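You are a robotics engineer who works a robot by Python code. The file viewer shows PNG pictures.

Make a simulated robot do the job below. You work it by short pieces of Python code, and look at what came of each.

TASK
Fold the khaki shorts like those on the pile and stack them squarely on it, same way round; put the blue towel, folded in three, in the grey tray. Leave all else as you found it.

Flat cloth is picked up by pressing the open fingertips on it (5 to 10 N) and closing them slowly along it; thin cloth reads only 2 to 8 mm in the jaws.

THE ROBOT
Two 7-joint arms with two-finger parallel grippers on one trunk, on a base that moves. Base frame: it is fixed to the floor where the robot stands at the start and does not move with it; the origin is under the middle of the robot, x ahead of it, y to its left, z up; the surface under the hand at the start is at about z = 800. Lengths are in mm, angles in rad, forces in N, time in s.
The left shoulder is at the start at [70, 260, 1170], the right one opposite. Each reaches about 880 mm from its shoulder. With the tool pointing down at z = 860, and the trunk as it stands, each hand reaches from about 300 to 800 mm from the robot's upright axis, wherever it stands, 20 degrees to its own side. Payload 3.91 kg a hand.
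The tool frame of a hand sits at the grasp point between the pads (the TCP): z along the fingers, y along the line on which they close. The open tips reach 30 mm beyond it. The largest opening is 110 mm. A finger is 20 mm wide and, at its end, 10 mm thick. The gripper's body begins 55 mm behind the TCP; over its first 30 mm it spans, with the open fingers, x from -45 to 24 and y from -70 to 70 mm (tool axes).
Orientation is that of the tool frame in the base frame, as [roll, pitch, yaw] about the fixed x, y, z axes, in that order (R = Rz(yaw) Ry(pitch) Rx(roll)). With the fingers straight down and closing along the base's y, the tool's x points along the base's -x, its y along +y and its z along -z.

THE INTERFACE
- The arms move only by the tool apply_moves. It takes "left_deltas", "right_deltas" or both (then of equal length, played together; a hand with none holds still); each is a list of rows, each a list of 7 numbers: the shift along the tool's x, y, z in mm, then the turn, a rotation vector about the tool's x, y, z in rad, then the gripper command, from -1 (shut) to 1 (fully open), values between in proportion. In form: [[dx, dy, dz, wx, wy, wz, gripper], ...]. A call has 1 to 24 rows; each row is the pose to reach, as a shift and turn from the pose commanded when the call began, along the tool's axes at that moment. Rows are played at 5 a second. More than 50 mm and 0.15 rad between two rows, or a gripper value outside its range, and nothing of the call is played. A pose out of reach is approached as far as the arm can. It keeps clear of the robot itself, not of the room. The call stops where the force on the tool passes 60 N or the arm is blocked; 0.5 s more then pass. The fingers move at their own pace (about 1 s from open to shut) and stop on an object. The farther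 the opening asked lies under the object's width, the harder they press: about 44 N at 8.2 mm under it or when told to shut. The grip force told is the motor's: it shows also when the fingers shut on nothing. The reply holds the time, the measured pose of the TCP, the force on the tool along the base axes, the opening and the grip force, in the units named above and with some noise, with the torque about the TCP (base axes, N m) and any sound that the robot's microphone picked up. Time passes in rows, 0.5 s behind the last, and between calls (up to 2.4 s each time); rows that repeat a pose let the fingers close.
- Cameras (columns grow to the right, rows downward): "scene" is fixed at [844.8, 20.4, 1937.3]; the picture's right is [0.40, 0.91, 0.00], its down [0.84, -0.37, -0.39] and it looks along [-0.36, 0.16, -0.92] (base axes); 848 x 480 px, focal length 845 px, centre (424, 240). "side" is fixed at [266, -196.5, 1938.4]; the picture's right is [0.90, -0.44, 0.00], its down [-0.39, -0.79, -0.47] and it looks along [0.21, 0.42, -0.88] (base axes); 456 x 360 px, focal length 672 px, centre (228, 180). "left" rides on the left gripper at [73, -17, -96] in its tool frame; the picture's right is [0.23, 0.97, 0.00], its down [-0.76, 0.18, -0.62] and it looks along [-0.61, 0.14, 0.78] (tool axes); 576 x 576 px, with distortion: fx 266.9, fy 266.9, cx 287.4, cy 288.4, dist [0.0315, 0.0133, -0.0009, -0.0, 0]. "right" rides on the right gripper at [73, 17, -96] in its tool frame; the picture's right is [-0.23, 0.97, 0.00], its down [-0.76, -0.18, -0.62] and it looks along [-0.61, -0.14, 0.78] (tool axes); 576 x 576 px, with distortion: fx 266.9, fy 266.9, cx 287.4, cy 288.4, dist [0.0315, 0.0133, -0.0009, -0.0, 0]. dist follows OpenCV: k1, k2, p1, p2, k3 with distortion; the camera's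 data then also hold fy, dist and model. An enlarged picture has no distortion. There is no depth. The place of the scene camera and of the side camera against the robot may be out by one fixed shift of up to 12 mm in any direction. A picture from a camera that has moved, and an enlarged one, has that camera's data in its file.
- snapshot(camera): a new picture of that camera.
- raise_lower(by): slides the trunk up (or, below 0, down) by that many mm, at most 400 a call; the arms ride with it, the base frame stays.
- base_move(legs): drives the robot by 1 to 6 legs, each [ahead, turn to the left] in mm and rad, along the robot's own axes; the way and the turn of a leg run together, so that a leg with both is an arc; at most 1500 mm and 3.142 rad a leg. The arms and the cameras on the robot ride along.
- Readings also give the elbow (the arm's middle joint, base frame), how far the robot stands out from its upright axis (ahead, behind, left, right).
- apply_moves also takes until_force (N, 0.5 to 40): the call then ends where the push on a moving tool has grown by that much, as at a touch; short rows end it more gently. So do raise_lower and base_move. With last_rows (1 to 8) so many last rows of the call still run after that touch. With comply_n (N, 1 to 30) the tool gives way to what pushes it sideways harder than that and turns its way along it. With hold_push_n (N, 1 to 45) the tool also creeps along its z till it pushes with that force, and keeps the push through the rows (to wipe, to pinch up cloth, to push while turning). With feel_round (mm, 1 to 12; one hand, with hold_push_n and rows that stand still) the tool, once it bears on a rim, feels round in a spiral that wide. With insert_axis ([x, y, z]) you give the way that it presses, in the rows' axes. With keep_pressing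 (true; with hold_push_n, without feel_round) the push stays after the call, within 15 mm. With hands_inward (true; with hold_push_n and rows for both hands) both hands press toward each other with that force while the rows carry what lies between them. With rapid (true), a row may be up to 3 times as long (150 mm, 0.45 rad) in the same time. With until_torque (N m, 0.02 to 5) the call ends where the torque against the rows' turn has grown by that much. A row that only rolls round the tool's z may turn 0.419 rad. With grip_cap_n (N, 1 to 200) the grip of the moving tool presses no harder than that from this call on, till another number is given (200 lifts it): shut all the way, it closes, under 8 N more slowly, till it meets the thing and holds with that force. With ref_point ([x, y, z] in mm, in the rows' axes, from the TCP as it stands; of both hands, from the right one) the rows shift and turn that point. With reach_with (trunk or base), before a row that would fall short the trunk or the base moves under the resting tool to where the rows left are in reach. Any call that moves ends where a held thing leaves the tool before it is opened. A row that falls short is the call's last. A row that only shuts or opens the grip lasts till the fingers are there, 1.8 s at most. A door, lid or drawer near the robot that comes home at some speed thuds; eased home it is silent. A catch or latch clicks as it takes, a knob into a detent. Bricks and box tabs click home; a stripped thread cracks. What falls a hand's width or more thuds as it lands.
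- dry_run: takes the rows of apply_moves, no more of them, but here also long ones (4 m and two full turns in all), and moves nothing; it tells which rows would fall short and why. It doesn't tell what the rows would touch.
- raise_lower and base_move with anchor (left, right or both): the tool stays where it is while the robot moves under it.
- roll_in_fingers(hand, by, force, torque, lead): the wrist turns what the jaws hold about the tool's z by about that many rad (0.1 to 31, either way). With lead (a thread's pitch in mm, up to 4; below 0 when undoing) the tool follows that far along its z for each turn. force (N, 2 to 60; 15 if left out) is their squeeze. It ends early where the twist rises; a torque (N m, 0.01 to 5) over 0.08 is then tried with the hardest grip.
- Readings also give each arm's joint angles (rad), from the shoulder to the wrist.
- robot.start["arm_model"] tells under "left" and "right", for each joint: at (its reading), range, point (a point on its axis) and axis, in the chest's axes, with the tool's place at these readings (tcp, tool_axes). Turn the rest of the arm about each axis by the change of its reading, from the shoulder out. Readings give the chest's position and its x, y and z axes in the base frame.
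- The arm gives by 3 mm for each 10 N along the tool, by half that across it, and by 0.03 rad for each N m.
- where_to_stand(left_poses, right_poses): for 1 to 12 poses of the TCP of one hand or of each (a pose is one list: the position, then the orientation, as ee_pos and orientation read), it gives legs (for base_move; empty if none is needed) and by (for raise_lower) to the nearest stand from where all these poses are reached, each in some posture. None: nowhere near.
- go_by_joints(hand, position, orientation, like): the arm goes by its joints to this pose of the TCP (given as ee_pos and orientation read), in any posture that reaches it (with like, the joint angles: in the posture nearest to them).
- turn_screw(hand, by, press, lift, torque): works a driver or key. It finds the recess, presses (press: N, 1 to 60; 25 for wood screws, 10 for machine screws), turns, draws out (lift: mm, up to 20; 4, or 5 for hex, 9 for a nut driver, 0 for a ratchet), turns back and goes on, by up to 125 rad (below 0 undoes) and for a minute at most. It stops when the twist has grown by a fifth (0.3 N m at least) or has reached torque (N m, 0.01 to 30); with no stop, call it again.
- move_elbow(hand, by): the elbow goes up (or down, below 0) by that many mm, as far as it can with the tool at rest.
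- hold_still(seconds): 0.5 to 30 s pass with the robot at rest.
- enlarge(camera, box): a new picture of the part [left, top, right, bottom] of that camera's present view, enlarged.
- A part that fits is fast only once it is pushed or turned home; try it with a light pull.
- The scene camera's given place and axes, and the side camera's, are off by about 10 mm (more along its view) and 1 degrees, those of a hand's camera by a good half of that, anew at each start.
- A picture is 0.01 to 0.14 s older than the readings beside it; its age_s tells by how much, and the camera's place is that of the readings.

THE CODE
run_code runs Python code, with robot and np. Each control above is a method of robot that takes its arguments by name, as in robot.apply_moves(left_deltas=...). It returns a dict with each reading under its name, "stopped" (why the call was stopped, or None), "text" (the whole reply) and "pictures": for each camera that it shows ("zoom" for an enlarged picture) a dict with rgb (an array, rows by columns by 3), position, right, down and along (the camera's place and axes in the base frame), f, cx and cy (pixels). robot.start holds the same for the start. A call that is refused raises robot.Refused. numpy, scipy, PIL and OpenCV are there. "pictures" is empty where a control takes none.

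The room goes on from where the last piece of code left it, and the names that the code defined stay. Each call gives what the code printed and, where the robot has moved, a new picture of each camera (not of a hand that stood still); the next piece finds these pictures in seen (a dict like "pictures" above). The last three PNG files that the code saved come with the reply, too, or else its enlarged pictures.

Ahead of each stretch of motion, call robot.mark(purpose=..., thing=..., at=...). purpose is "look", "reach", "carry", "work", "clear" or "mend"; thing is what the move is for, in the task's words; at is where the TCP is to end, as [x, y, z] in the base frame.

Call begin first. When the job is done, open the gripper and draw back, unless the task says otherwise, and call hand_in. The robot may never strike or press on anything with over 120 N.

Request:
begin()

```text
The code runs in /workdir/runs/start0.
clock: 0.0
left_ee_pos: [406.1, 485.3, 1002.3]
left_orientation: [-3.142, 0.0, -3.142]
left_ft_force: [0.0, 0.0, 0.0]
left_ft_torque: [0.0, 0.0, 0.0]
left_opening: 110.0
left_grasp_force: 0.1
left_joint angles: [-0.473, 2.155, 0.314, 2.053, -1.122, 0.347, 2.361]
left_elbow: [195.0, 570.0, 1350.0]
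right_ee_pos: [456.0, 25.9, 995.2]
right_orientation: [-3.14, 0.0, -3.142]
right_ft_force: [0.0, 0.0, 0.0]
right_ft_torque: [0.0, 0.0, 0.0]
right_opening: 110.0
right_grasp_force: 0.0
right_joint angles: [2.302, -0.204, -2.283, 1.773, -0.592, 0.55, -2.721]
right_elbow: [356.0, -161.0, 1400.0]
trunk travel left (down, up): [-680.0, 260.0]
robot x, y, heading: [0.3, 0.2, -0.002]
stands out: [510.0, 280.0, 660.0, 330.0]
chest position: [0.2, 0.3, 1170.1]
chest axes: [[1.0, 0.0, -0.0001], [0.0, 1.0, -0.0003], [0.0001, 0.0003, 1.0]]
at 0 s; pictures: scene, right, left, side
```

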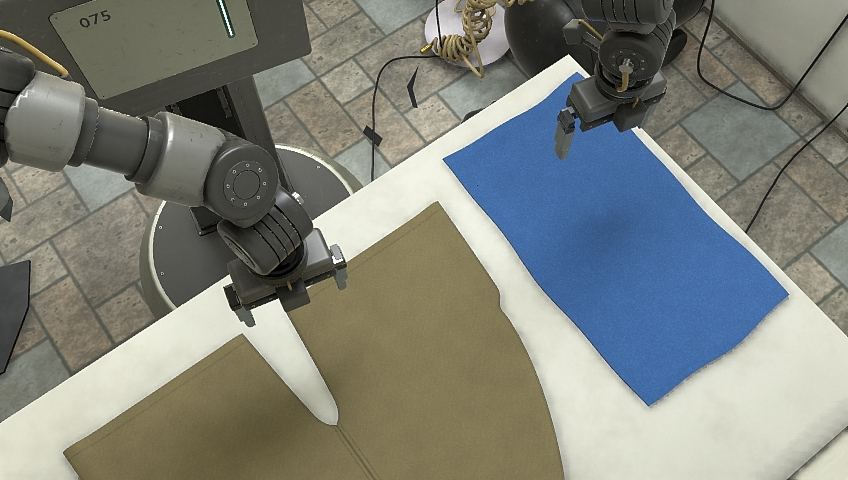

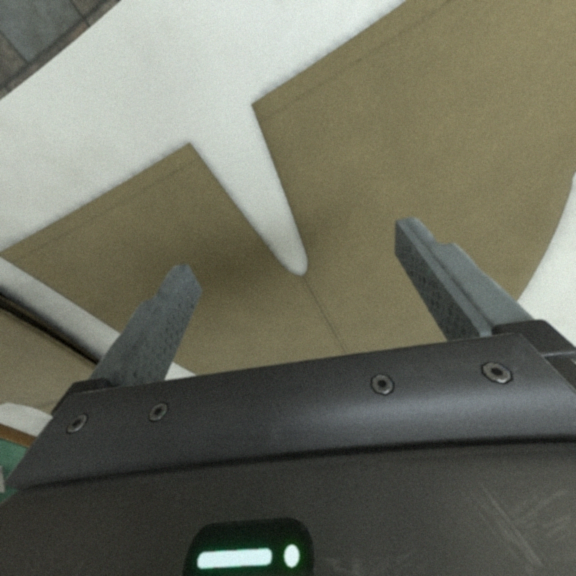

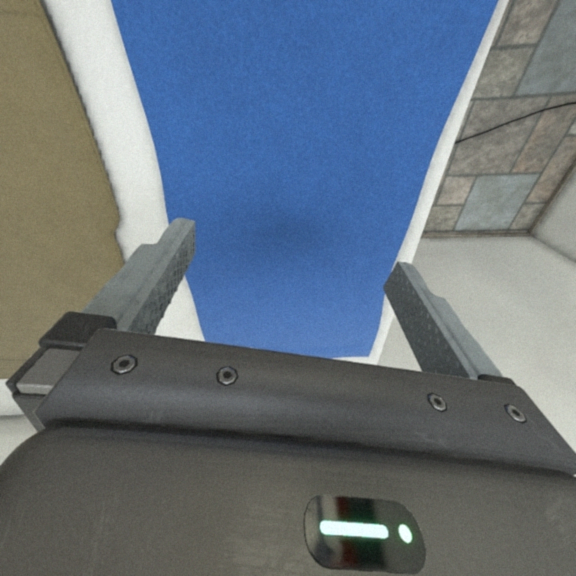

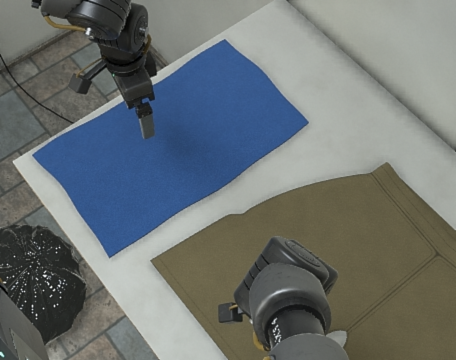

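```python
import numpy as np, cv2, json
from PIL import Image
s=robot.start
print(s.keys())
for k,v in s['pictures'].items():
    print(k,{a:(b if a!='rgb' else b.shape) for a,b in v.items()})
print(s['arm_model'])
print([m for m in dir(robot) if not m.startswith('_')])
```

```text
dict_keys(['stopped', 'text', 'clock', 'left_ee_pos', 'left_orientation', 'left_ft_force', 'left_ft_torque', 'left_opening', 'left_grasp_force', 'left_joint angles', 'left_elbow', 'right_ee_pos', 'right_orientation', 'right_ft_force', 'right_ft_torque', 'right_opening', 'right_grasp_force', 'right_joint angles', 'right_elbow', 'trunk travel left (down, up)', 'robot x, y, heading', 'stands out', 'chest position', 'chest axes', 'pictures', 'arm_model'])
scene {'position': array([ 844.8,   20.4, 1937.3]), 'right': array([0.4042, 0.9147, 0.    ]), 'down': array([ 0.8423, -0.3722, -0.3898]), 'along': array([-0.3565,  0.1575, -0.9209]), 'f': 844.6, 'cx': 424.0, 'cy': 240.0, 'age_s': 0.089, 'rgb': (480, 848, 3)}
right {'position': array([ 384.4,   42.7, 1090.2]), 'right': array([ 0.2277,  0.9737, -0.0012]), 'down': array([ 0.763 , -0.1776,  0.6215]), 'along': array([ 0.605 , -0.1424, -0.7834]), 'f': 266.9, 'cx': 287.4, 'cy': 288.4, 'fy': 266.9, 'dist': array([ 0.0315,  0.0133, -0.0009, -0.    ,  0.    ]), 'model': 'radial', 'age_s': 0.032, 'rgb': (576, 576, 3)}
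left {'position': array([ 333.3,  468. , 1097.4]), 'right': array([-2.269e-01,  9.739e-01,  9.000e-04]), 'down': array([0.7627, 0.1772, 0.622 ]), 'along': array([ 0.6056,  0.1418, -0.783 ]), 'f': 266.9, 'cx': 287.4, 'cy': 288.4, 'fy': 266.9, 'dist': array([ 0.0315,  0.0133, -0.0009, -0.    ,  0.    ]), 'model': 'radial', 'age_s': 0.034, 'rgb': (576, 576, 3)}
side {'position': array([ 266. , -196.5, 1938.4]), 'right': array([ 0.8981, -0.4397,  0.    ]), 'down': array([-0.3874, -0.7912, -0.4732]), 'along': array([ 0.208,  0.425, -0.881]), 'f': 671.8, 'cx': 228.0, 'cy': 180.0, 'age_s': 0.047, 'rgb': (360, 456, 3)}
{'left': {'at': [-0.47316, 2.15513, 0.31381, 2.05181, -1.12155, 0.3475, 2.36143], 'range': [[-1.15192, 2.96706], [-0.40143, 2.56563], [-2.56563, 2.56563], [0.03491, 2.51327], [-1.46608, 1.46608], [-2.00713, 2.00713], [-3.00197, 3.00197]], 'point': [[69.8, 187.5, 0.1], [69.8, 259.9, 0.1], [98.4, 354.5, 55.9], [194.8, 570.1, 179.7], [386.9, 466.1, 95.6], [405.7, 484.7, 22.7], [405.8, 484.7, -32.3]], 'axis': [[0.0, -1.0, -0.0003], [0.8902, 0.0001, -0.4556], [-0.2513, -0.8339, -0.4914], [-0.0866, 0.525, -0.8467], [-0.6688, -0.6606, -0.3411], [-0.7028, 0.7114, 0.0002], [-0.0004, -0.0006, 1.0]], 'slides': [False, False, False, False, False, False, False], 'tcp': [405.8, 484.8, -167.3], 'tool_axes': [[-1.0, 0.0008, -0.0004], [0.0008, 1.0, 0.0006], [0.0004, 0.0006, -1.0]]}, 'right': {'at': [2.30261, -0.20385, -2.28219, 1.77413, -0.59167, 0.55013, -2.72097], 'range': [[-1.15192, 2.96706], [-0.40143, 2.56563], [-2.56563, 2.56563], [0.03491, 2.51327], [-1.46608, 1.46608], [-2.00713, 2.00713], [-3.00197, 3.00197]], 'point': [[69.8, -188.1, 0.0], [69.8, -260.4, 0.0], [152.5, -237.5, 74.3], [355.5, -160.9, 229.5], [418.7, 9.0, 81.4], [455.7, 25.5, 15.3], [455.7, 25.5, -39.7]],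 'axis': [[0.0, -1.0, -0.0003], [0.6684, 0.0002, -0.7438], [0.7284, 0.2022, 0.6546], [-0.6046, 0.6392, 0.4753], [0.7785, 0.3478, 0.5225], [-0.4078, 0.9131, -0.0004], [-0.0002, -0.0005, -1.0]], 'slides': [False, False, False, False, False, False, False], 'tcp': [455.7, 25.4, -174.7], 'tool_axes': [[-1.0, 0.0006, 0.0002], [0.0006, 1.0, -0.0005], [-0.0002, -0.0005, -1.0]]}}
['Refused', 'start']
at 0 s; pictures: none, as the robot has not moved
```

```python
from scipy.spatial.transform import Rotation as Rot
def proj(c,P):
    P=np.asarray(P,float); d=P-np.array(c['position'])
    x=d@np.array(c['right']); y=d@np.array(c['down']); z=d@np.array(c['along'])
    zz=np.where(z>1e-3,z,np.nan)
    x=x/zz;y=y/zz
    if 'dist' in c and c['dist'] is not None:
        k1,k2,p1,p2,k3=c['dist']; r2=x*x+y*y
        k=1+k1*r2+k2*r2*r2+k3*r2**3
        x,y=x*k+2*p1*x*y+p2*(r2+2*x*x), y*k+p1*(r2+2*y*y)+2*p2*x*y
    return np.stack([c['f']*x+c['cx'], c.get('fy',c['f'])*y+c['cy']],-1)
def ray(c,u,v):
    if 'dist' in c and c['dist'] is not None:
        K=np.array([[c['f'],0,c['cx']],[0,c.get('fy',c['f']),c['cy']],[0,0,1]])
        x,y=cv2.undistortPoints(np.array([[[u,v]]],float),K,np.array(c['dist'],float))[0,0]
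    else:
        x=(u-c['cx'])/c['f'];y=(v-c['cy'])/c['f']
    return np.array(c['along'])+x*np.array(c['right'])+y*np.array(c['down'])
def hit(c,u,v,z=800):
    d=ray(c,u,v);p=np.array(c['position']);return p+d*(z-p[2])/d[2]
def tri(obs):
    A=np.zeros((3,3));b=np.zeros(3)
    for c,u,v in obs:
        d=ray(c,u,v);d/=np.linalg.norm(d);M=np.eye(3)-np.outer(d,d);A+=M;b+=M@np.array(c['position'])
    P=np.linalg.solve(A,b)
    return P,[np.round(proj(c,P)-[u,v],1) for c,u,v in obs]
def ortho(c,x0=200,x1=1100,y0=-900,y1=800,z=800,s=1.0,grid=100):
    # picture: up = +x, left=+y
    ys=np.arange(y1,y0,-1/s); xs=np.arange(x1,x0,-1/s)
    Y,X=np.meshgrid(ys,xs)
    uv=proj(c,np.stack([X,Y,np.full_like(X,z)],-1)); uv=np.nan_to_num(uv,nan=-1000).clip(-1e4,1e4).astype(np.float32)
    im=cv2.remap(np.ascontiguousarray(c['rgb']),uv[...,0],uv[...,1],cv2.INTER_CUBIC)
    if grid:
        ov=im.copy()
        for x in range(int(np.ceil(x0/grid))*grid,int(x1),grid):
            r=int((x1-x)*s);cv2.line(ov,(0,r),(im.shape[1],r),(255,0,0),1);cv2.putText(im,str(x),(2,r-2),0,0.45,(255,255,0),1);cv2.putText(ov,str(x),(2,r-2),0,0.45,(255,255,0),1)
        for y in range(int(np.ceil(y0/grid))*grid,int(y1),grid):
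            r=int((y1-y)*s);cv2.line(ov,(r,0),(r,im.shape[0]),(255,0,0),1);cv2.putText(im,str(y),(r+2,12),0,0.45,(255,255,0),1);cv2.putText(ov,str(y),(r+2,12),0,0.45,(255,255,0),1)
        im=cv2.addWeighted(im,0.7,ov,0.3,0)
    return im
def save(im,n): Image.fromarray(im).save(n)
P0=s['pictures']
save(ortho(P0['scene'],s=0.8),'a.png');save(ortho(P0['side'],s=0.8),'b.png');save(ortho(P0['right'],s=0.8),'c.png')
```

```text
at 0 s; pictures: a.png, b.png, c.png
```

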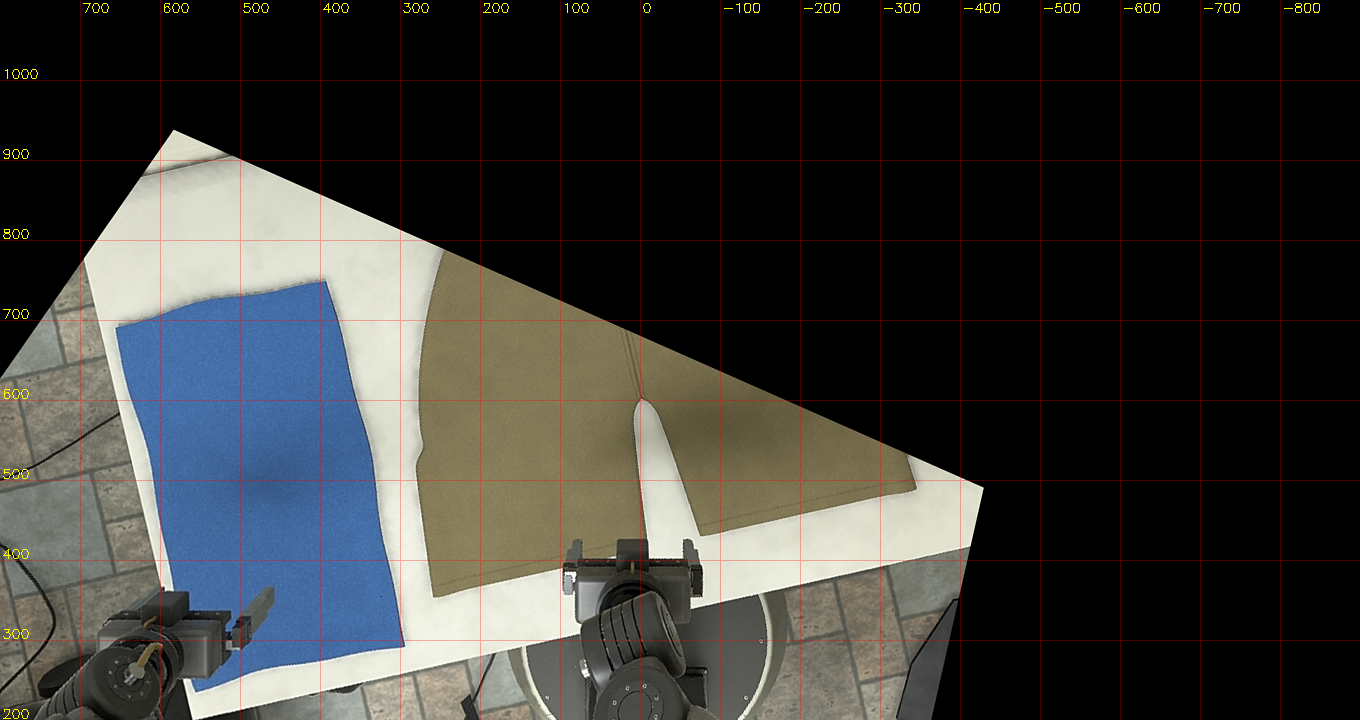

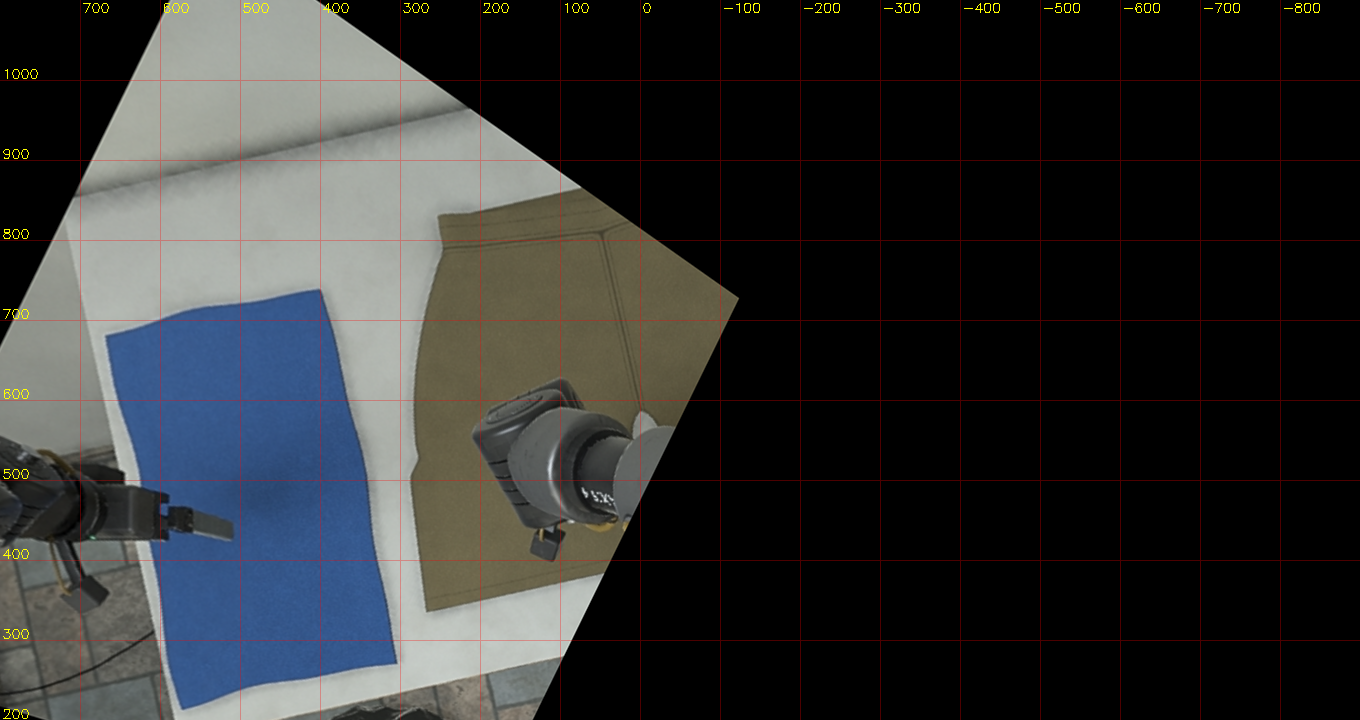

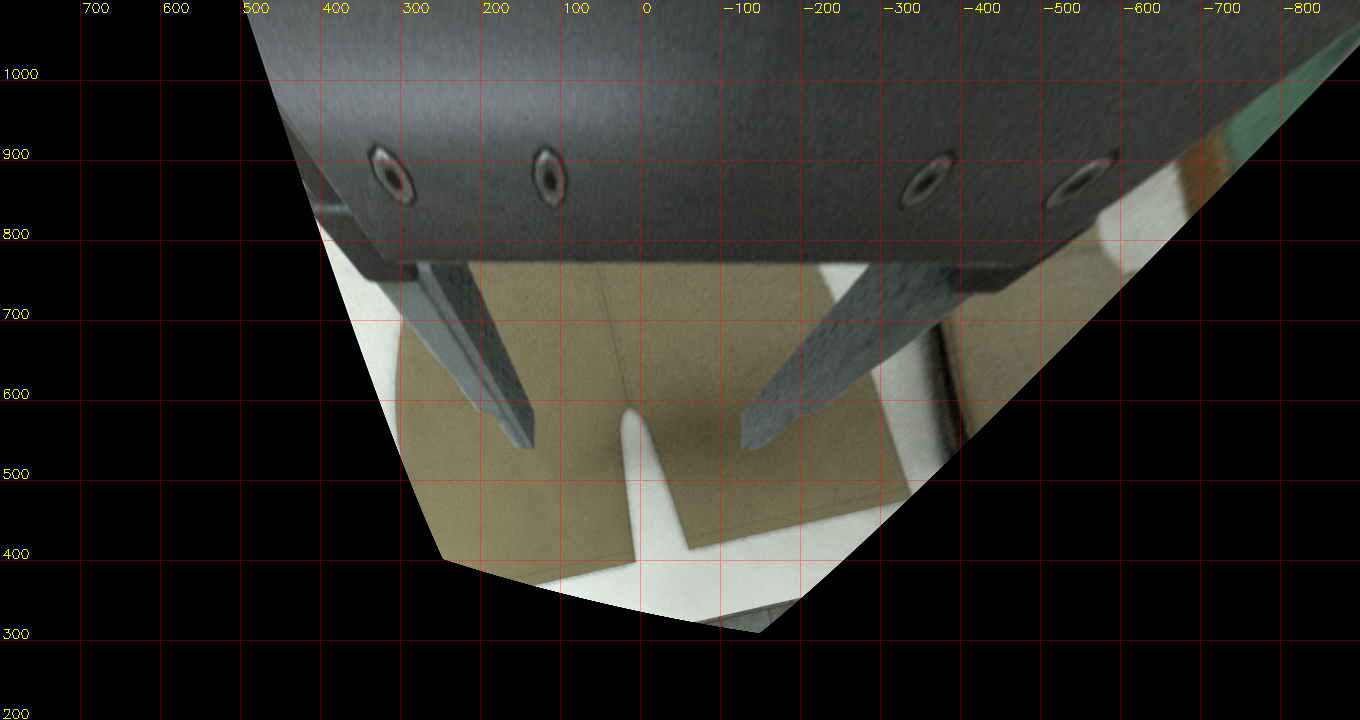

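```python
r1=robot.enlarge(camera='right',box=[0,250,200,520])
r2=robot.enlarge(camera='left',box=[0,300,150,450])
r3=robot.enlarge(camera='side',box=[230,130,456,330])
print(r1['text'])
```

```text
2.19 times; it has an f, cx and cy of its own
at 0 s; pictures: 002_zoom.png, 003_zoom.png, 004_zoom.png
```

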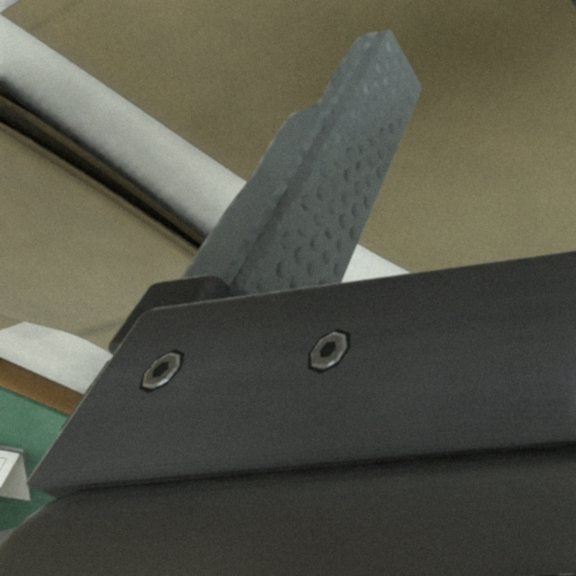

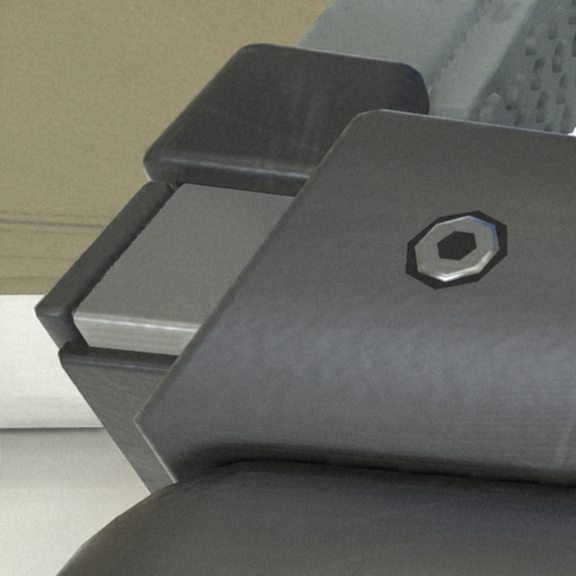

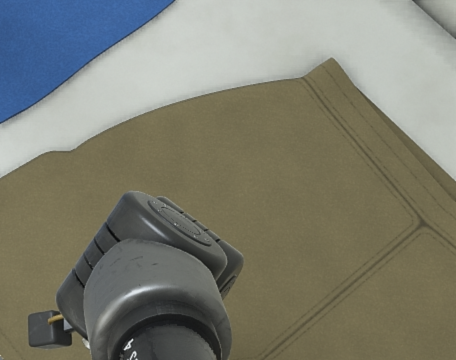

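```python
from scipy.spatial.transform import Slerp
from scipy.interpolate import PchipInterpolator
R0=np.diag([-1.,1,-1])
def RZ(a): return Rot.from_euler('z',a).as_matrix()
def Rdown(psi,tilt=None):
    R=RZ(psi)@R0
    if tilt is not None: R=Rot.from_rotvec(tilt).as_matrix()@R
    return R
last=robot.start
G={'left':1.0,'right':1.0}
def pose(h,r=None):
    r=r or last
    return np.array(r[h+'_ee_pos'],float),Rot.from_euler('xyz',r[h+'_orientation']).as_matrix()
CMD={h:pose(h) for h in ('left','right')}
def gmm(mm): return float(np.clip(mm/55-1,-1,1))
def torows(h,poses):
    p0,Ra=CMD[h]
    return [[*map(float,Ra.T@(np.asarray(p)-p0)),*map(float,Rot.from_matrix(Ra.T@R).as_rotvec()),float(g)] for p,R,g in poses]
def path(h,wps,n=None,step=42,rstep=0.125,ease=True):
    """smooth path through waypoints (p,R,g); R or g None = as before"""
    ps=[CMD[h][0]];Rs=[CMD[h][1]];gs=[G[h]]
    for w in wps:
        ps.append(np.asarray(w[0],float));Rs.append(Rs[-1] if len(w)<2 or w[1] is None else w[1]);gs.append(gs[-1] if len(w)<3 or w[2] is None else w[2])
    ps=np.array(ps)
    d=[max(np.linalg.norm(ps[i+1]-ps[i])/step,Rot.from_matrix(Rs[i].T@Rs[i+1]).magnitude()/rstep,0.05) for i in range(len(ps)-1)]
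    t=np.r_[0,np.cumsum(d)]
    fp=PchipInterpolator(t,ps,axis=0);fr=Slerp(t,Rot.from_matrix(np.array(Rs)))
    n0=n or max(1,int(np.ceil(t[-1]*(1.15 if ease else 1))))
    while True:
        u=np.arange(0,n0+1)/n0
        if ease: u=u-0.5*np.sin(2*np.pi*u)/(2*np.pi)*0.5
        tt=np.clip(u*t[-1],0,t[-1])
        PP=fp(tt);RR=fr(tt)
        if np.linalg.norm(np.diff(PP,axis=0),axis=1).max()<49 and (RR[:-1].inv()*RR[1:]).magnitude().max()<0.147: break
        n0+=1
    return [(PP[i],RR[i].as_matrix(),float(np.interp(tt[i],t,gs))) for i in range(1,n0+1)]
def show(r):
    o=[]
    for h in ('left','right'):
        o.append(f"{h}: p={np.round(r[h+'_ee_pos'],1)} o={np.round(r[h+'_orientation'],3)} F={r[h+'_ft_force']} open={r[h+'_opening']} gf={r[h+'_grasp_force']}")
    print('t',r['clock'],'stopped:',r['stopped']);print('\n'.join(o))
def play(L=None,Rr=None,quiet=False,**kw):
    global last
    n=max(len(L or []),len(Rr or []))
    if L: L=list(L)+[L[-1]]*(n-len(L))
    if Rr: Rr=list(Rr)+[Rr[-1]]*(n-len(Rr))
    for i in range(0,n,24):
        a={}
        if L: a['left_deltas']=torows('left',L[i:i+24])
        if Rr: a['right_deltas']=torows('right',Rr[i:i+24])
        r=robot.apply_moves(**a,**kw); last=r
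        for h,X in (('left',L),('right',Rr)):
            if X:
                p,R,g=X[i:i+24][-1]; G[h]=g
                if r['stopped'] or 'hold_push_n' in kw or np.linalg.norm(pose(h)[0]-p)>6: CMD[h]=pose(h)
                else: CMD[h]=(np.asarray(p,float),R)
        if r['stopped']: break
    if not quiet: show(r)
    return r
def dry(L=None,Rr=None):
    a={}
    if L: a['left_deltas']=torows('left',L)
    if Rr: a['right_deltas']=torows('right',Rr)
    return robot.dry_run(**a)['text']
pp=path('right',[([520,-380,1110],Rdown(-0.25))])
print(len(pp),dry(Rr=pp))
```

```text
12 right hand would fall short: row 7, 8, 9, 10, 11, 12 (row 7: joint 3, 7 at its end (1 is at the shoulder); short by 22.0 mm and 0.0 rad; another posture of the arm reaches the last pose; with reach_with the robot looks for a place from which the rows are in reach)
at 0 s; pictures: scene, side
```

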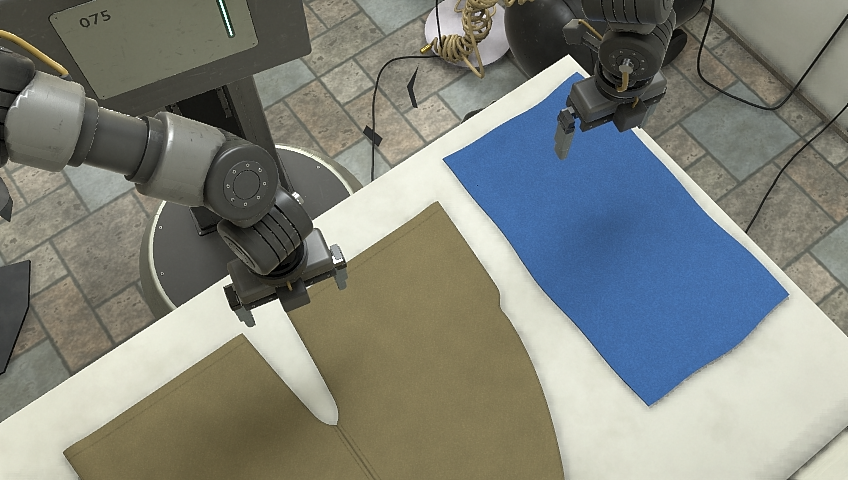

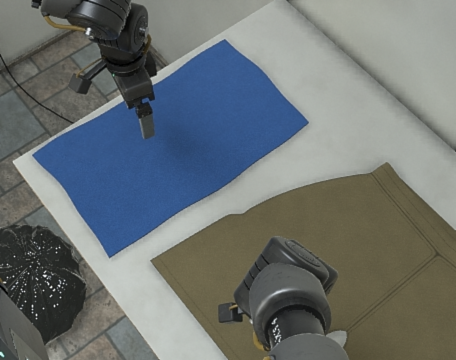

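```python
from scipy.optimize import least_squares
AM=robot.start['arm_model']
def rotax(a,t):
    a=np.asarray(a,float);a=a/np.linalg.norm(a);K=np.array([[0,-a[2],a[1]],[a[2],0,-a[0]],[-a[1],a[0],0]]);return np.eye(3)+np.sin(t)*K+(1-np.cos(t))*K@K
def fk(h,q,pts=False):
    m=AM[h];R=np.eye(3);t=np.zeros(3);J=[];A=[]
    for i in range(7):
        p=np.array(m['point'][i]);J.append(R@p+t);A.append(R@np.array(m['axis'][i]))
        Ri=rotax(m['axis'][i],q[i]-m['at'][i]);t=t+R@(p-Ri@p);R=R@Ri
    P=R@np.array(m['tcp'])+t;Q=R@np.array(m['tool_axes']).T
    return (P,Q,np.array(J),np.array(A)) if pts else (P,Q)
def chest(r=None):
    r=r or last
    return np.array(r['chest position'],float),np.array(r['chest axes'],float).T
def ik(h,p,R,q0,ch=None,w=0.02):
    c,C=ch or chest();pl=C.T@(np.asarray(p)-c);Rl=C.T@R
    rg=np.array(AM[h]['range']);mid=rg.mean(1);half=(rg[:,1]-rg[:,0])/2
    def f(q):
        P,Q=fk(h,q);return np.r_[(P-pl)/100,Rot.from_matrix(Q@Rl.T).as_rotvec()*2,w*((q-mid)/half)**3]
    s=least_squares(f,np.clip(q0,rg[:,0]+1e-3,rg[:,1]-1e-3),bounds=(rg[:,0],rg[:,1]),max_nfev=80)
    P,Q,J,A=fk(h,s.x,True)
    return s.x,np.linalg.norm(P-pl),np.minimum(s.x-rg[:,0],rg[:,1]-s.x).min(),C@J[3]+c
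def allik(h,p,R,ch=None,n=15):
    rg=np.array(AM[h]['range']);out=[];rs=np.random.RandomState(0)
    for i in range(n):
        q,e,m,el=ik(h,p,R,rs.uniform(rg[:,0],rg[:,1]),ch)
        if e<3 and not any(np.abs(q-o[0]).max()<0.2 for o in out): out.append((q,e,m,el))
    return out
np.set_printoptions(precision=2,suppress=True,linewidth=160)
for p,psi in (([456,26,995],0),([520,-380,1110],-0.25),([480,-330,830],0.22),([850,-150,830],0.22),([480,-330,830],0.22+1.57),([480,-330,830],0.22-1.57)):
    print(p,psi)
    for o in allik('right',p,Rdown(psi)): print('  ',o)
```

```text
[456, 26, 995] 0
   (array([ 2.15, -0.11, -2.05,  1.74, -0.94,  0.48, -2.84]), np.float64(0.013417719585294958), np.float64(0.15901704647609938), array([ 390.36, -189.91, 1361.59]))
[520, -380, 1110] -0.25
   (array([ 2.35, -0.23,  2.16,  1.71,  1.1 ,  0.7 , -2.74]), np.float64(0.014749236722690517), np.float64(0.16851176044069485), array([ 348.3 , -197.93, 1420.93]))
[480, -330, 830] 0.22
   (array([ 1.91, -0.26,  2.48,  1.93,  0.71,  0.06,  2.96]), np.float64(0.023410344727542252), np.float64(0.045151356972398915), array([ 427.37, -181.1 , 1271.41]))
[850, -150, 830] 0.22
[480, -330, 830] 1.79
   (array([ 1.71,  0.77, -2.08,  1.89, -1.15, -0.03,  0.86]), np.float64(0.004040583443304881), np.float64(0.32018321798323757), array([ 359.02, -505.24, 1194.13]))
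   (array([ 1.87, -0.31,  2.38,  1.92,  0.81,  0.05,  1.42]), np.float64(0.01757448864160128), np.float64(0.0905220820599435), array([ 427.53, -164.78, 1255.55]))
[480, -330, 830] -1.35
   (array([ 1.72,  0.77, -2.1 ,  1.89, -1.13, -0.03, -2.27]), np.float64(0.004065069396756106), np.float64(0.3344662528011122), array([ 359.76, -504.06, 1197.04]))
   (array([ 1.86, -0.32,  2.37,  1.92,  0.82,  0.04, -1.72]), np.float64(0.017323448283536567), np.float64(0.08598763848096913), array([ 427.5 , -163.31, 1254.01]))
at 0 s; pictures: none, as the robot has not moved
```

```python
def Rlook(psi,t):  # tilt fingers forward (along heading psi) by t
    return Rdown(psi,tilt=np.array([np.sin(psi),-np.cos(psi),0])*t)
Rl=Rlook(-1.3,0.2); print(Rl[:,2])
pp=path('right',[([590,-330,1100],Rl)])
t=dry(Rr=pp);print(len(pp),t)
if 'short' not in t:
    robot.mark(purpose='look',thing='the pile and the grey tray',at=[590,-330,1100])
    r=play(Rr=pp);print(r['right_joint angles'],r['right_elbow'])
```

```text
[ 0.05 -0.19 -0.98]
13 every row is in reach
t 3.1 stopped: None
left: p=[ 406.4  485.1 1002.2] o=[-3.14  0.   -3.14] F=[0.0, -0.1, 0.0] open=110.0 gf=0.1
right: p=[ 590.1 -330.6 1099. ] o=[-3.14  0.2   1.84] F=[0.5, -0.3, 0.4] open=110.0 gf=0.1
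[2.311, 0.368, -2.41, 1.463, -1.283, 0.572, -2.538] [352.0, -377.0, 1395.0]
at 3 s; pictures: scene, right, side
```

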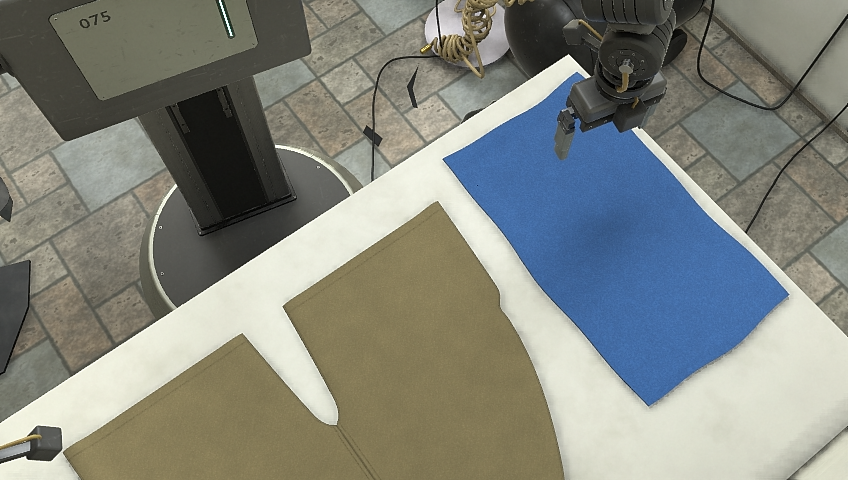

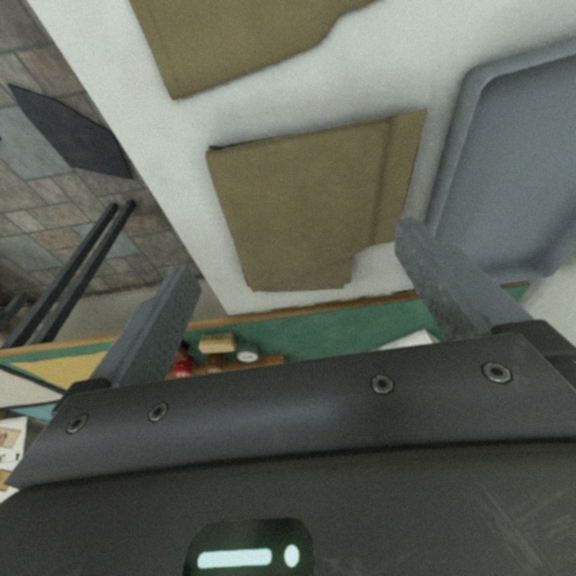

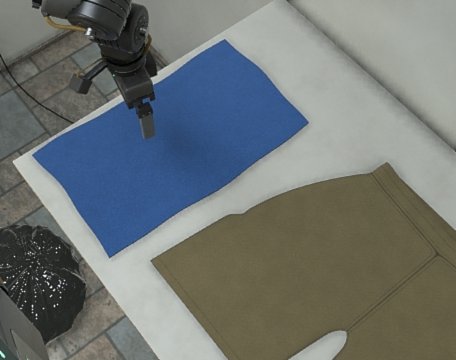

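```python
P1=dict(seen)
z1=robot.enlarge(camera='right',box=[190,80,440,330])['pictures']['zoom']
z2=robot.enlarge(camera='right',box=[195,115,295,215])['pictures']['zoom']
z3=robot.enlarge(camera='right',box=[345,85,445,185])['pictures']['zoom']
z4=robot.enlarge(camera='right',box=[230,190,400,320])['pictures']['zoom']
save(np.hstack([z1['rgb'],z2['rgb']]),'a.png');save(np.hstack([z3['rgb'],z4['rgb']]),'b.png')
save(ortho(P1['right'],x0=300,x1=1200,y0=-900,y1=0,s=1.1),'c.png')
```

```text
at 3 s; pictures: a.png, b.png, c.png
```

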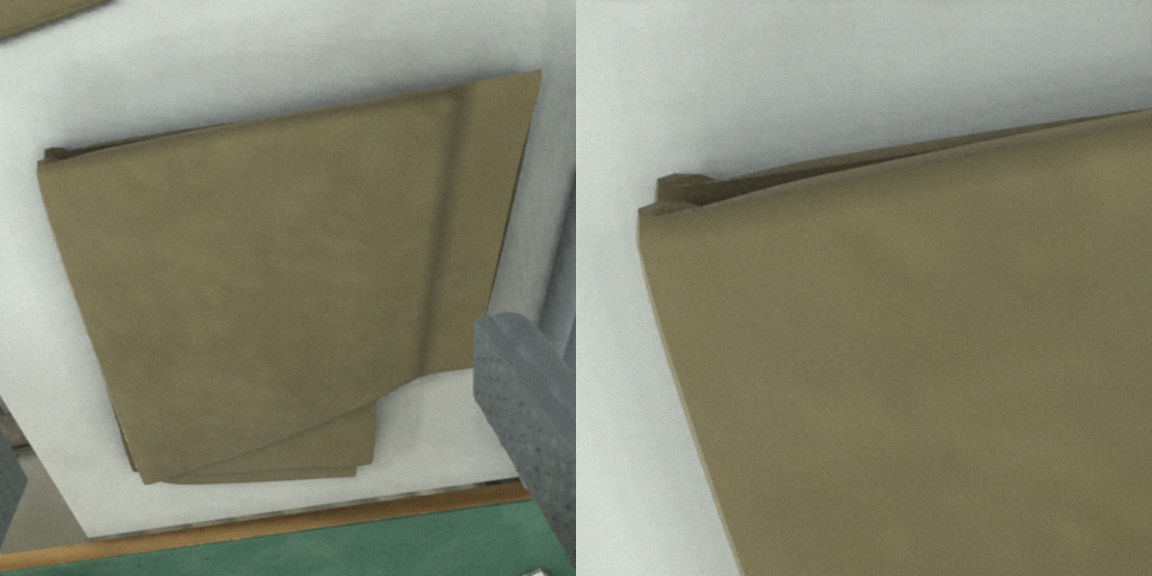

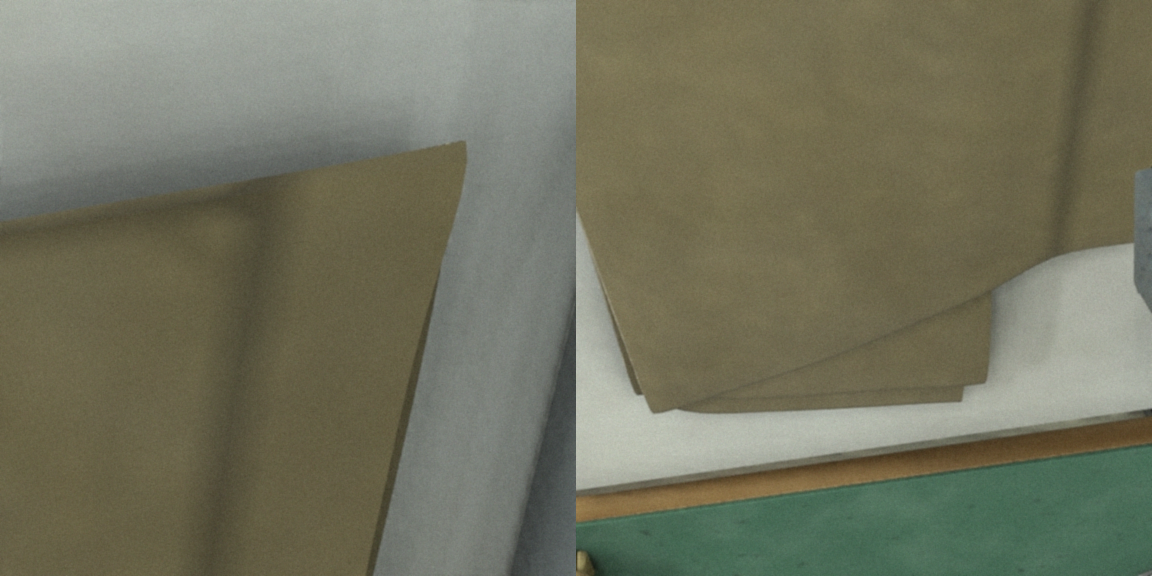

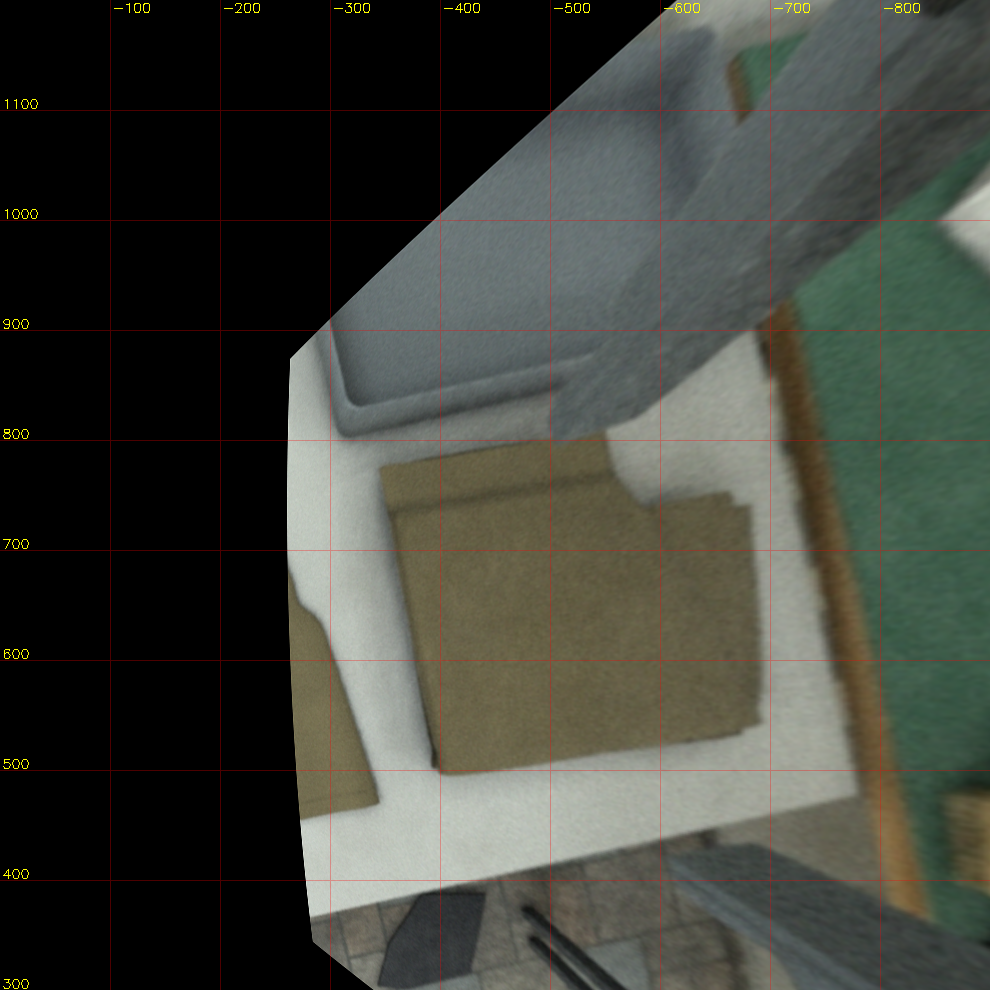

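```python
TH=np.radians(12.5)
U=np.array([np.cos(TH),np.sin(TH),0]);V=np.array([-np.sin(TH),np.cos(TH),0])
def uv(P): P=np.asarray(P,float);return np.array([P[:2]@U[:2],P[:2]@V[:2]])
def W(u,v,z): return U*u+V*v+np.array([0,0,z])
for u in (800,900,1000,1100,1200):
    r=robot.where_to_stand(left_poses=[[*W(u,100,830),-3.1416,0,3.1416]],right_poses=[[*W(u,-300,830),-3.1416,0,0]])
    print(u,r['text'])
zb=robot.enlarge(camera='scene',box=[120,100,400,340])['pictures']['zoom']
zc=robot.enlarge(camera='side',box=[0,130,230,360])['pictures']['zoom']
print(last['stands out'])
```

```text
800 legs: [[0.0, 0.321], [237.2, 0.0], [0.0, -0.321]]
by: -100.0
900 legs: [[0.0, 0.588], [270.4, 0.0], [0.0, -0.588]]
by: -100.0
1000 legs: None
by: None
1100 legs: None
by: None
1200 legs: None
by: None
[660.0, 280.0, 650.0, 460.0]
at 3 s; pictures: scene, side, 019_zoom.png, 020_zoom.png
```

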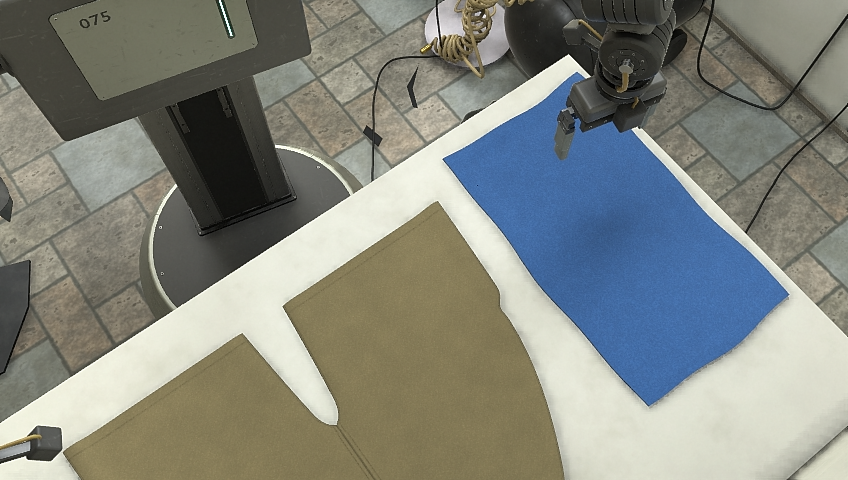

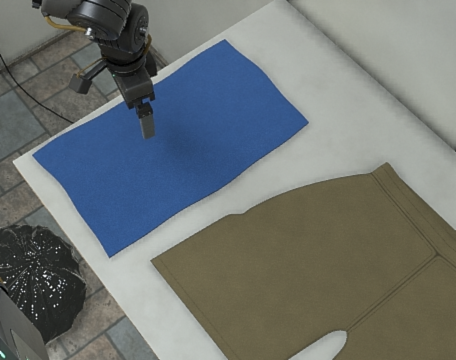

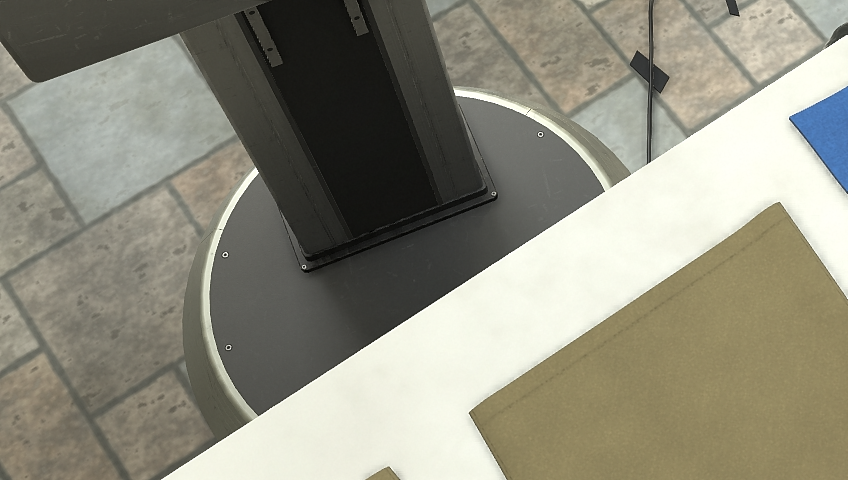

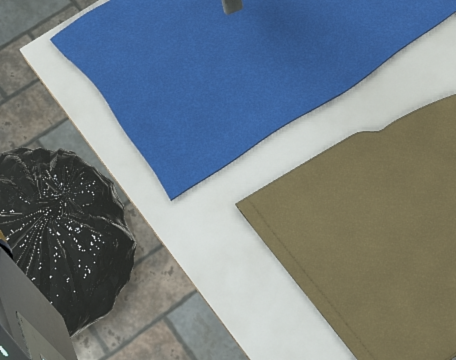

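```python
pts=[(258,170),(222,228),(203,290),(207,350),(225,395),(247,421),(460,88),(500,97),(535,112),(580,148),(610,185)]
for h in (100,150,200,250,300,350):
    Q=np.array([hit(zb,*p,h)[:2] for p in pts])
    s_=least_squares(lambda c:np.linalg.norm(Q-c[:2],axis=1)-c[2],[0,0,250])
    print(h,s_.x,'col',hit(zb,304,258,h+15),hit(zb,488,188,h+15))
sc=P1['scene'];sd=P1['side']
for z in (900,950,1000,1050,1100): print(z,'chest bottom',hit(sc,68,141,z),hit(sc,310,58,z),'col top',hit(sc,140,116,z),hit(sc,254,78,z))
print('bag',[ (z,uv(hit(sd,25,270,z)),uv(hit(sd,85,290,z)),uv(hit(sd,45,345,z)),uv(hit(sc,545,20,z)),uv(hit(sc,505,30,z))) for z in (200,350,500)])
for u in (930,960,1000):
  for z in (830,):
    r=robot.where_to_stand(left_poses=[[*W(u,260,z),-3.1416,0,3.1416]])
    print(u,r['text'])
for p in ([-1100,0,830],[-1500,0,830],[0,-1500,1000],[400,1300,1000],[1300,0,1200]):
    print(p,robot.where_to_stand(left_poses=[[*p,-3.1416,0,3.1416]])['text'])
```

```text
100 [-26.42 -23.64 254.82] col [ -99.7  -139.27  115.  ] [-98.17  90.92 115.  ]
150 [ -2.71 -22.44 247.88] col [ -73.78 -134.89  165.  ] [-72.3   88.98 165.  ]
200 [ 21.   -21.24 240.95] col [ -47.87 -130.51  215.  ] [-46.43  87.05 215.  ]
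250 [ 44.71 -20.04 234.01] col [ -21.95 -126.13  265.  ] [-20.55  85.12 265.  ]
300 [ 68.41 -18.84 227.08] col [   3.96 -121.75  315.  ] [  5.32  83.18 315.  ]
350 [ 92.12 -17.64 220.14] col [  29.88 -117.36  365.  ] [ 31.19  81.25 365.  ]
900 chest bottom [ 103.34 -198.17  900.  ] [110.35 162.   900.  ] col top [104.87 -94.21 900.  ] [109.96  75.3  900.  ]
950 chest bottom [ 139.08 -187.64  950.  ] [145.75 155.17 950.  ] col top [140.54 -88.69 950.  ] [145.38  72.65 950.  ]
1000 chest bottom [ 174.82 -177.1  1000.  ] [ 181.15  148.35 1000.  ] col top [ 176.2   -83.16 1000.  ] [ 180.8    70.01 1000.  ]
1050 chest bottom [ 210.56 -166.57 1050.  ] [ 216.56  141.52 1050.  ] col top [ 211.87  -77.64 1050.  ] [ 216.22   67.36 1050.  ]
1100 chest bottom [ 246.3  -156.03 1100.  ] [ 251.96  134.7  1100.  ] col top [ 247.54  -72.11 1100.  ] [ 251.64   64.71 1100.  ]
bag [(200, array([190.02, 608.58]), array([287.37, 457.76]), array([125.09, 396.75]), array([-66.17, 872.77]), array([-101.81,  772.91])), (350, array([192.36, 534.55]), array([281.31, 396.74]), array([133.03, 340.99]), array([ 11.14, 783.35]), array([-21.43, 692.11])), (500, array([194.7 , 460.51]), array([275.25, 335.72]), array([140.98, 285.24]), array([ 88.44, 693.92]), array([ 58.96, 611.31]))]
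930 legs: [[0.0, 0.321], [237.2, 0.0], [0.0, -0.583]]
by: 0.0
960 legs: [[0.0, 0.588], [270.4, 0.0], [0.0, -0.85]]
by: 0.0
1000 legs: [[0.0, 0.321], [237.2, 0.0], [0.0, -0.845]]
by: -100.0
[-1100, 0, 830] legs: [[0.0, 0.588], [-811.2, 0.0], [0.0, -0.588]]
by: 0.0
[-1500, 0, 830] legs: [[0.0, 0.38], [-1211.7, 0.0], [0.0, -0.38]]
by: 0.0
[0, -1500, 1000] legs: [[0.0, 1.077], [-1107.4, 0.0], [0.0, -2.648]]
by: 0.0
[400, 1300, 1000] legs: [[0.0, 1.293], [546.0, 0.0], [0.0, -1.293]]
by: 0.0
[1300, 0, 1200] legs: None
by: None
at 3 s; pictures: scene, side
```

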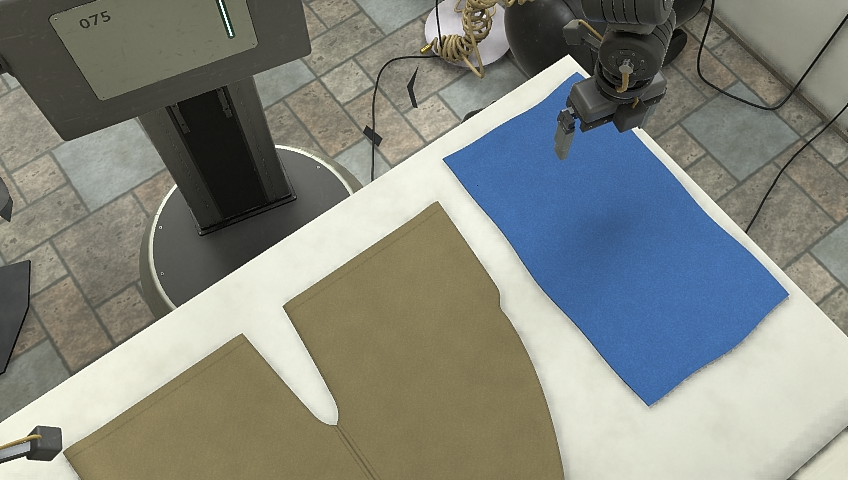

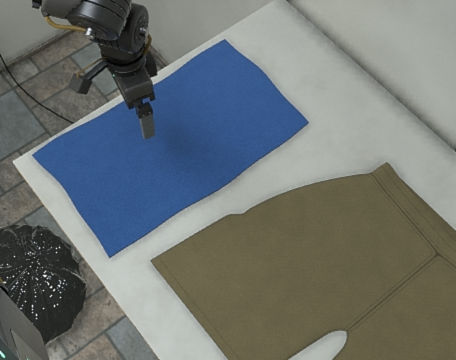

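```python
def RT(psi,tu=0,tv=0):
    """heading psi (table frame); fingers lean toward +u by tu, toward +v by tv"""
    return Rdown(TH+psi,tilt=-V*tu+U*tv)
def P6(p,R): return [*map(float,p),*map(float,Rot.from_matrix(R).as_euler('xyz'))]
def stand(r):
    if r['legs'] is None: return None
    x,y,h=last['robot x, y, heading']
    for a,t in r['legs']:
        x+=a*np.cos(h+t/2);y+=a*np.sin(h+t/2);h+=t
    return uv([x,y]),round(np.degrees(h-TH)),r['by']
print(RT(0,0.3,0)[:,2]@U,RT(0,0,0.3)[:,2]@V)
for un in (410,450):
 for tf in (0,0.3,0.55):
  for pn in (0,np.pi):
    far=[P6(W(850,50,830),RT(0,min(tf,0.3))),P6(W(850,-125,1000),RT(0,tf)),P6(W(850,-300,845),RT(0,tf))]
    near=[P6(W(un,165,830),RT(pn)),P6(W(un,-125,1080),RT(pn)),P6(W(un,-415,845),RT(pn))]
    print(un,tf,round(pn),'Lfar',stand(robot.where_to_stand(left_poses=far,right_poses=near)),'Rfar',stand(robot.where_to_stand(left_poses=near,right_poses=far)))
```

```text
0.2955202066613396 0.29552020666133955
410 0 0 Lfar None Rfar None
410 0 3 Lfar None Rfar None
410 0.3 0 Lfar None Rfar None
410 0.3 3 Lfar None Rfar None
410 0.55 0 Lfar None Rfar None
410 0.55 3 Lfar None Rfar None
450 0 0 Lfar None Rfar None
450 0 3 Lfar None Rfar None
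450 0.3 0 Lfar None Rfar None
450 0.3 3 Lfar None Rfar None
450 0.55 0 Lfar None Rfar None
450 0.55 3 Lfar None Rfar None
at 3 s; pictures: scene, side
```

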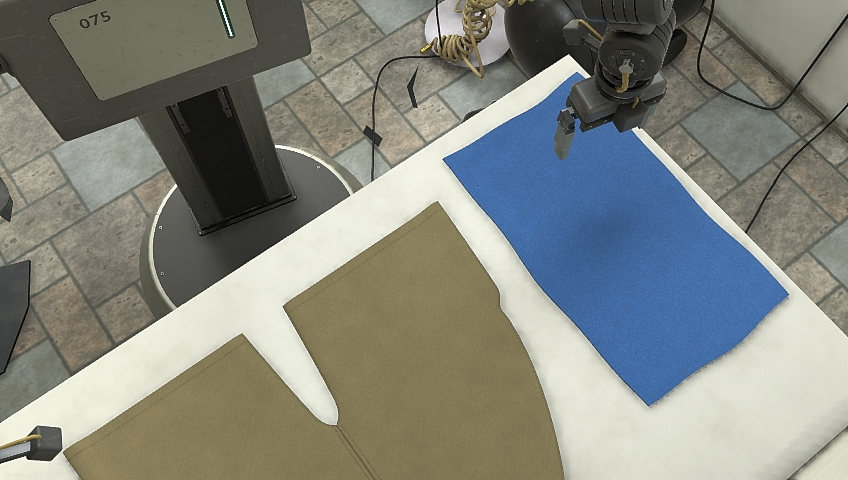

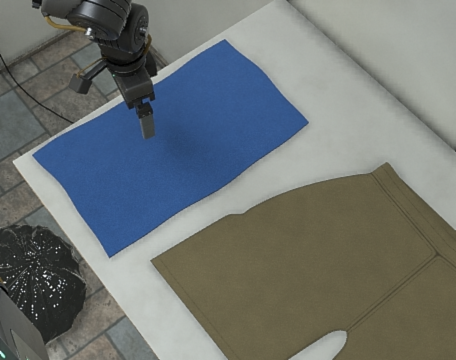

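```python
def orthoT(c,u0=250,u1=1050,v0=-900,v1=600,z=800,s=1.0,grid=100):
    vs=np.arange(v1,v0,-1/s); us=np.arange(u1,u0,-1/s)
    Vv,Uu=np.meshgrid(vs,us)
    P=Uu[...,None]*U+Vv[...,None]*V+np.array([0,0,z])
    q=proj(c,P); q=np.nan_to_num(q,nan=-1000).clip(-1e4,1e4).astype(np.float32)
    im=cv2.remap(np.ascontiguousarray(c['rgb']),q[...,0],q[...,1],cv2.INTER_CUBIC)
    if grid:
        ov=im.copy()
        for x in range(int(np.ceil(u0/grid))*grid,int(u1),grid):
            r=int(round((u1-x)*s));cv2.line(ov,(0,r),(im.shape[1],r),(255,0,0),1)
            for I in (im,ov): cv2.putText(I,str(x),(2,r-2),0,0.45,(255,255,0),1)
        for y in range(int(np.ceil(v0/grid))*grid,int(v1),grid):
            r=int(round((v1-y)*s));cv2.line(ov,(r,0),(r,im.shape[0]),(255,0,0),1)
            for I in (im,ov): cv2.putText(I,str(y),(r+2,12),0,0.45,(255,255,0),1)
        im=cv2.addWeighted(im,0.7,ov,0.3,0)
    return im
a=orthoT(P1['scene'],-900,700,-1800,1200,z=0,s=0.45,grid=200);b=orthoT(P1['right'],-900,700,-1800,1200,z=0,s=0.45,grid=200)
save(a,'a.png');save(b,'b.png')
zf=robot.enlarge(camera='right',box=[0,40,260,400])['pictures']['zoom'];save(zf['rgb'],'c.png')
```

```text
at 3 s; pictures: a.png, b.png, c.png
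```

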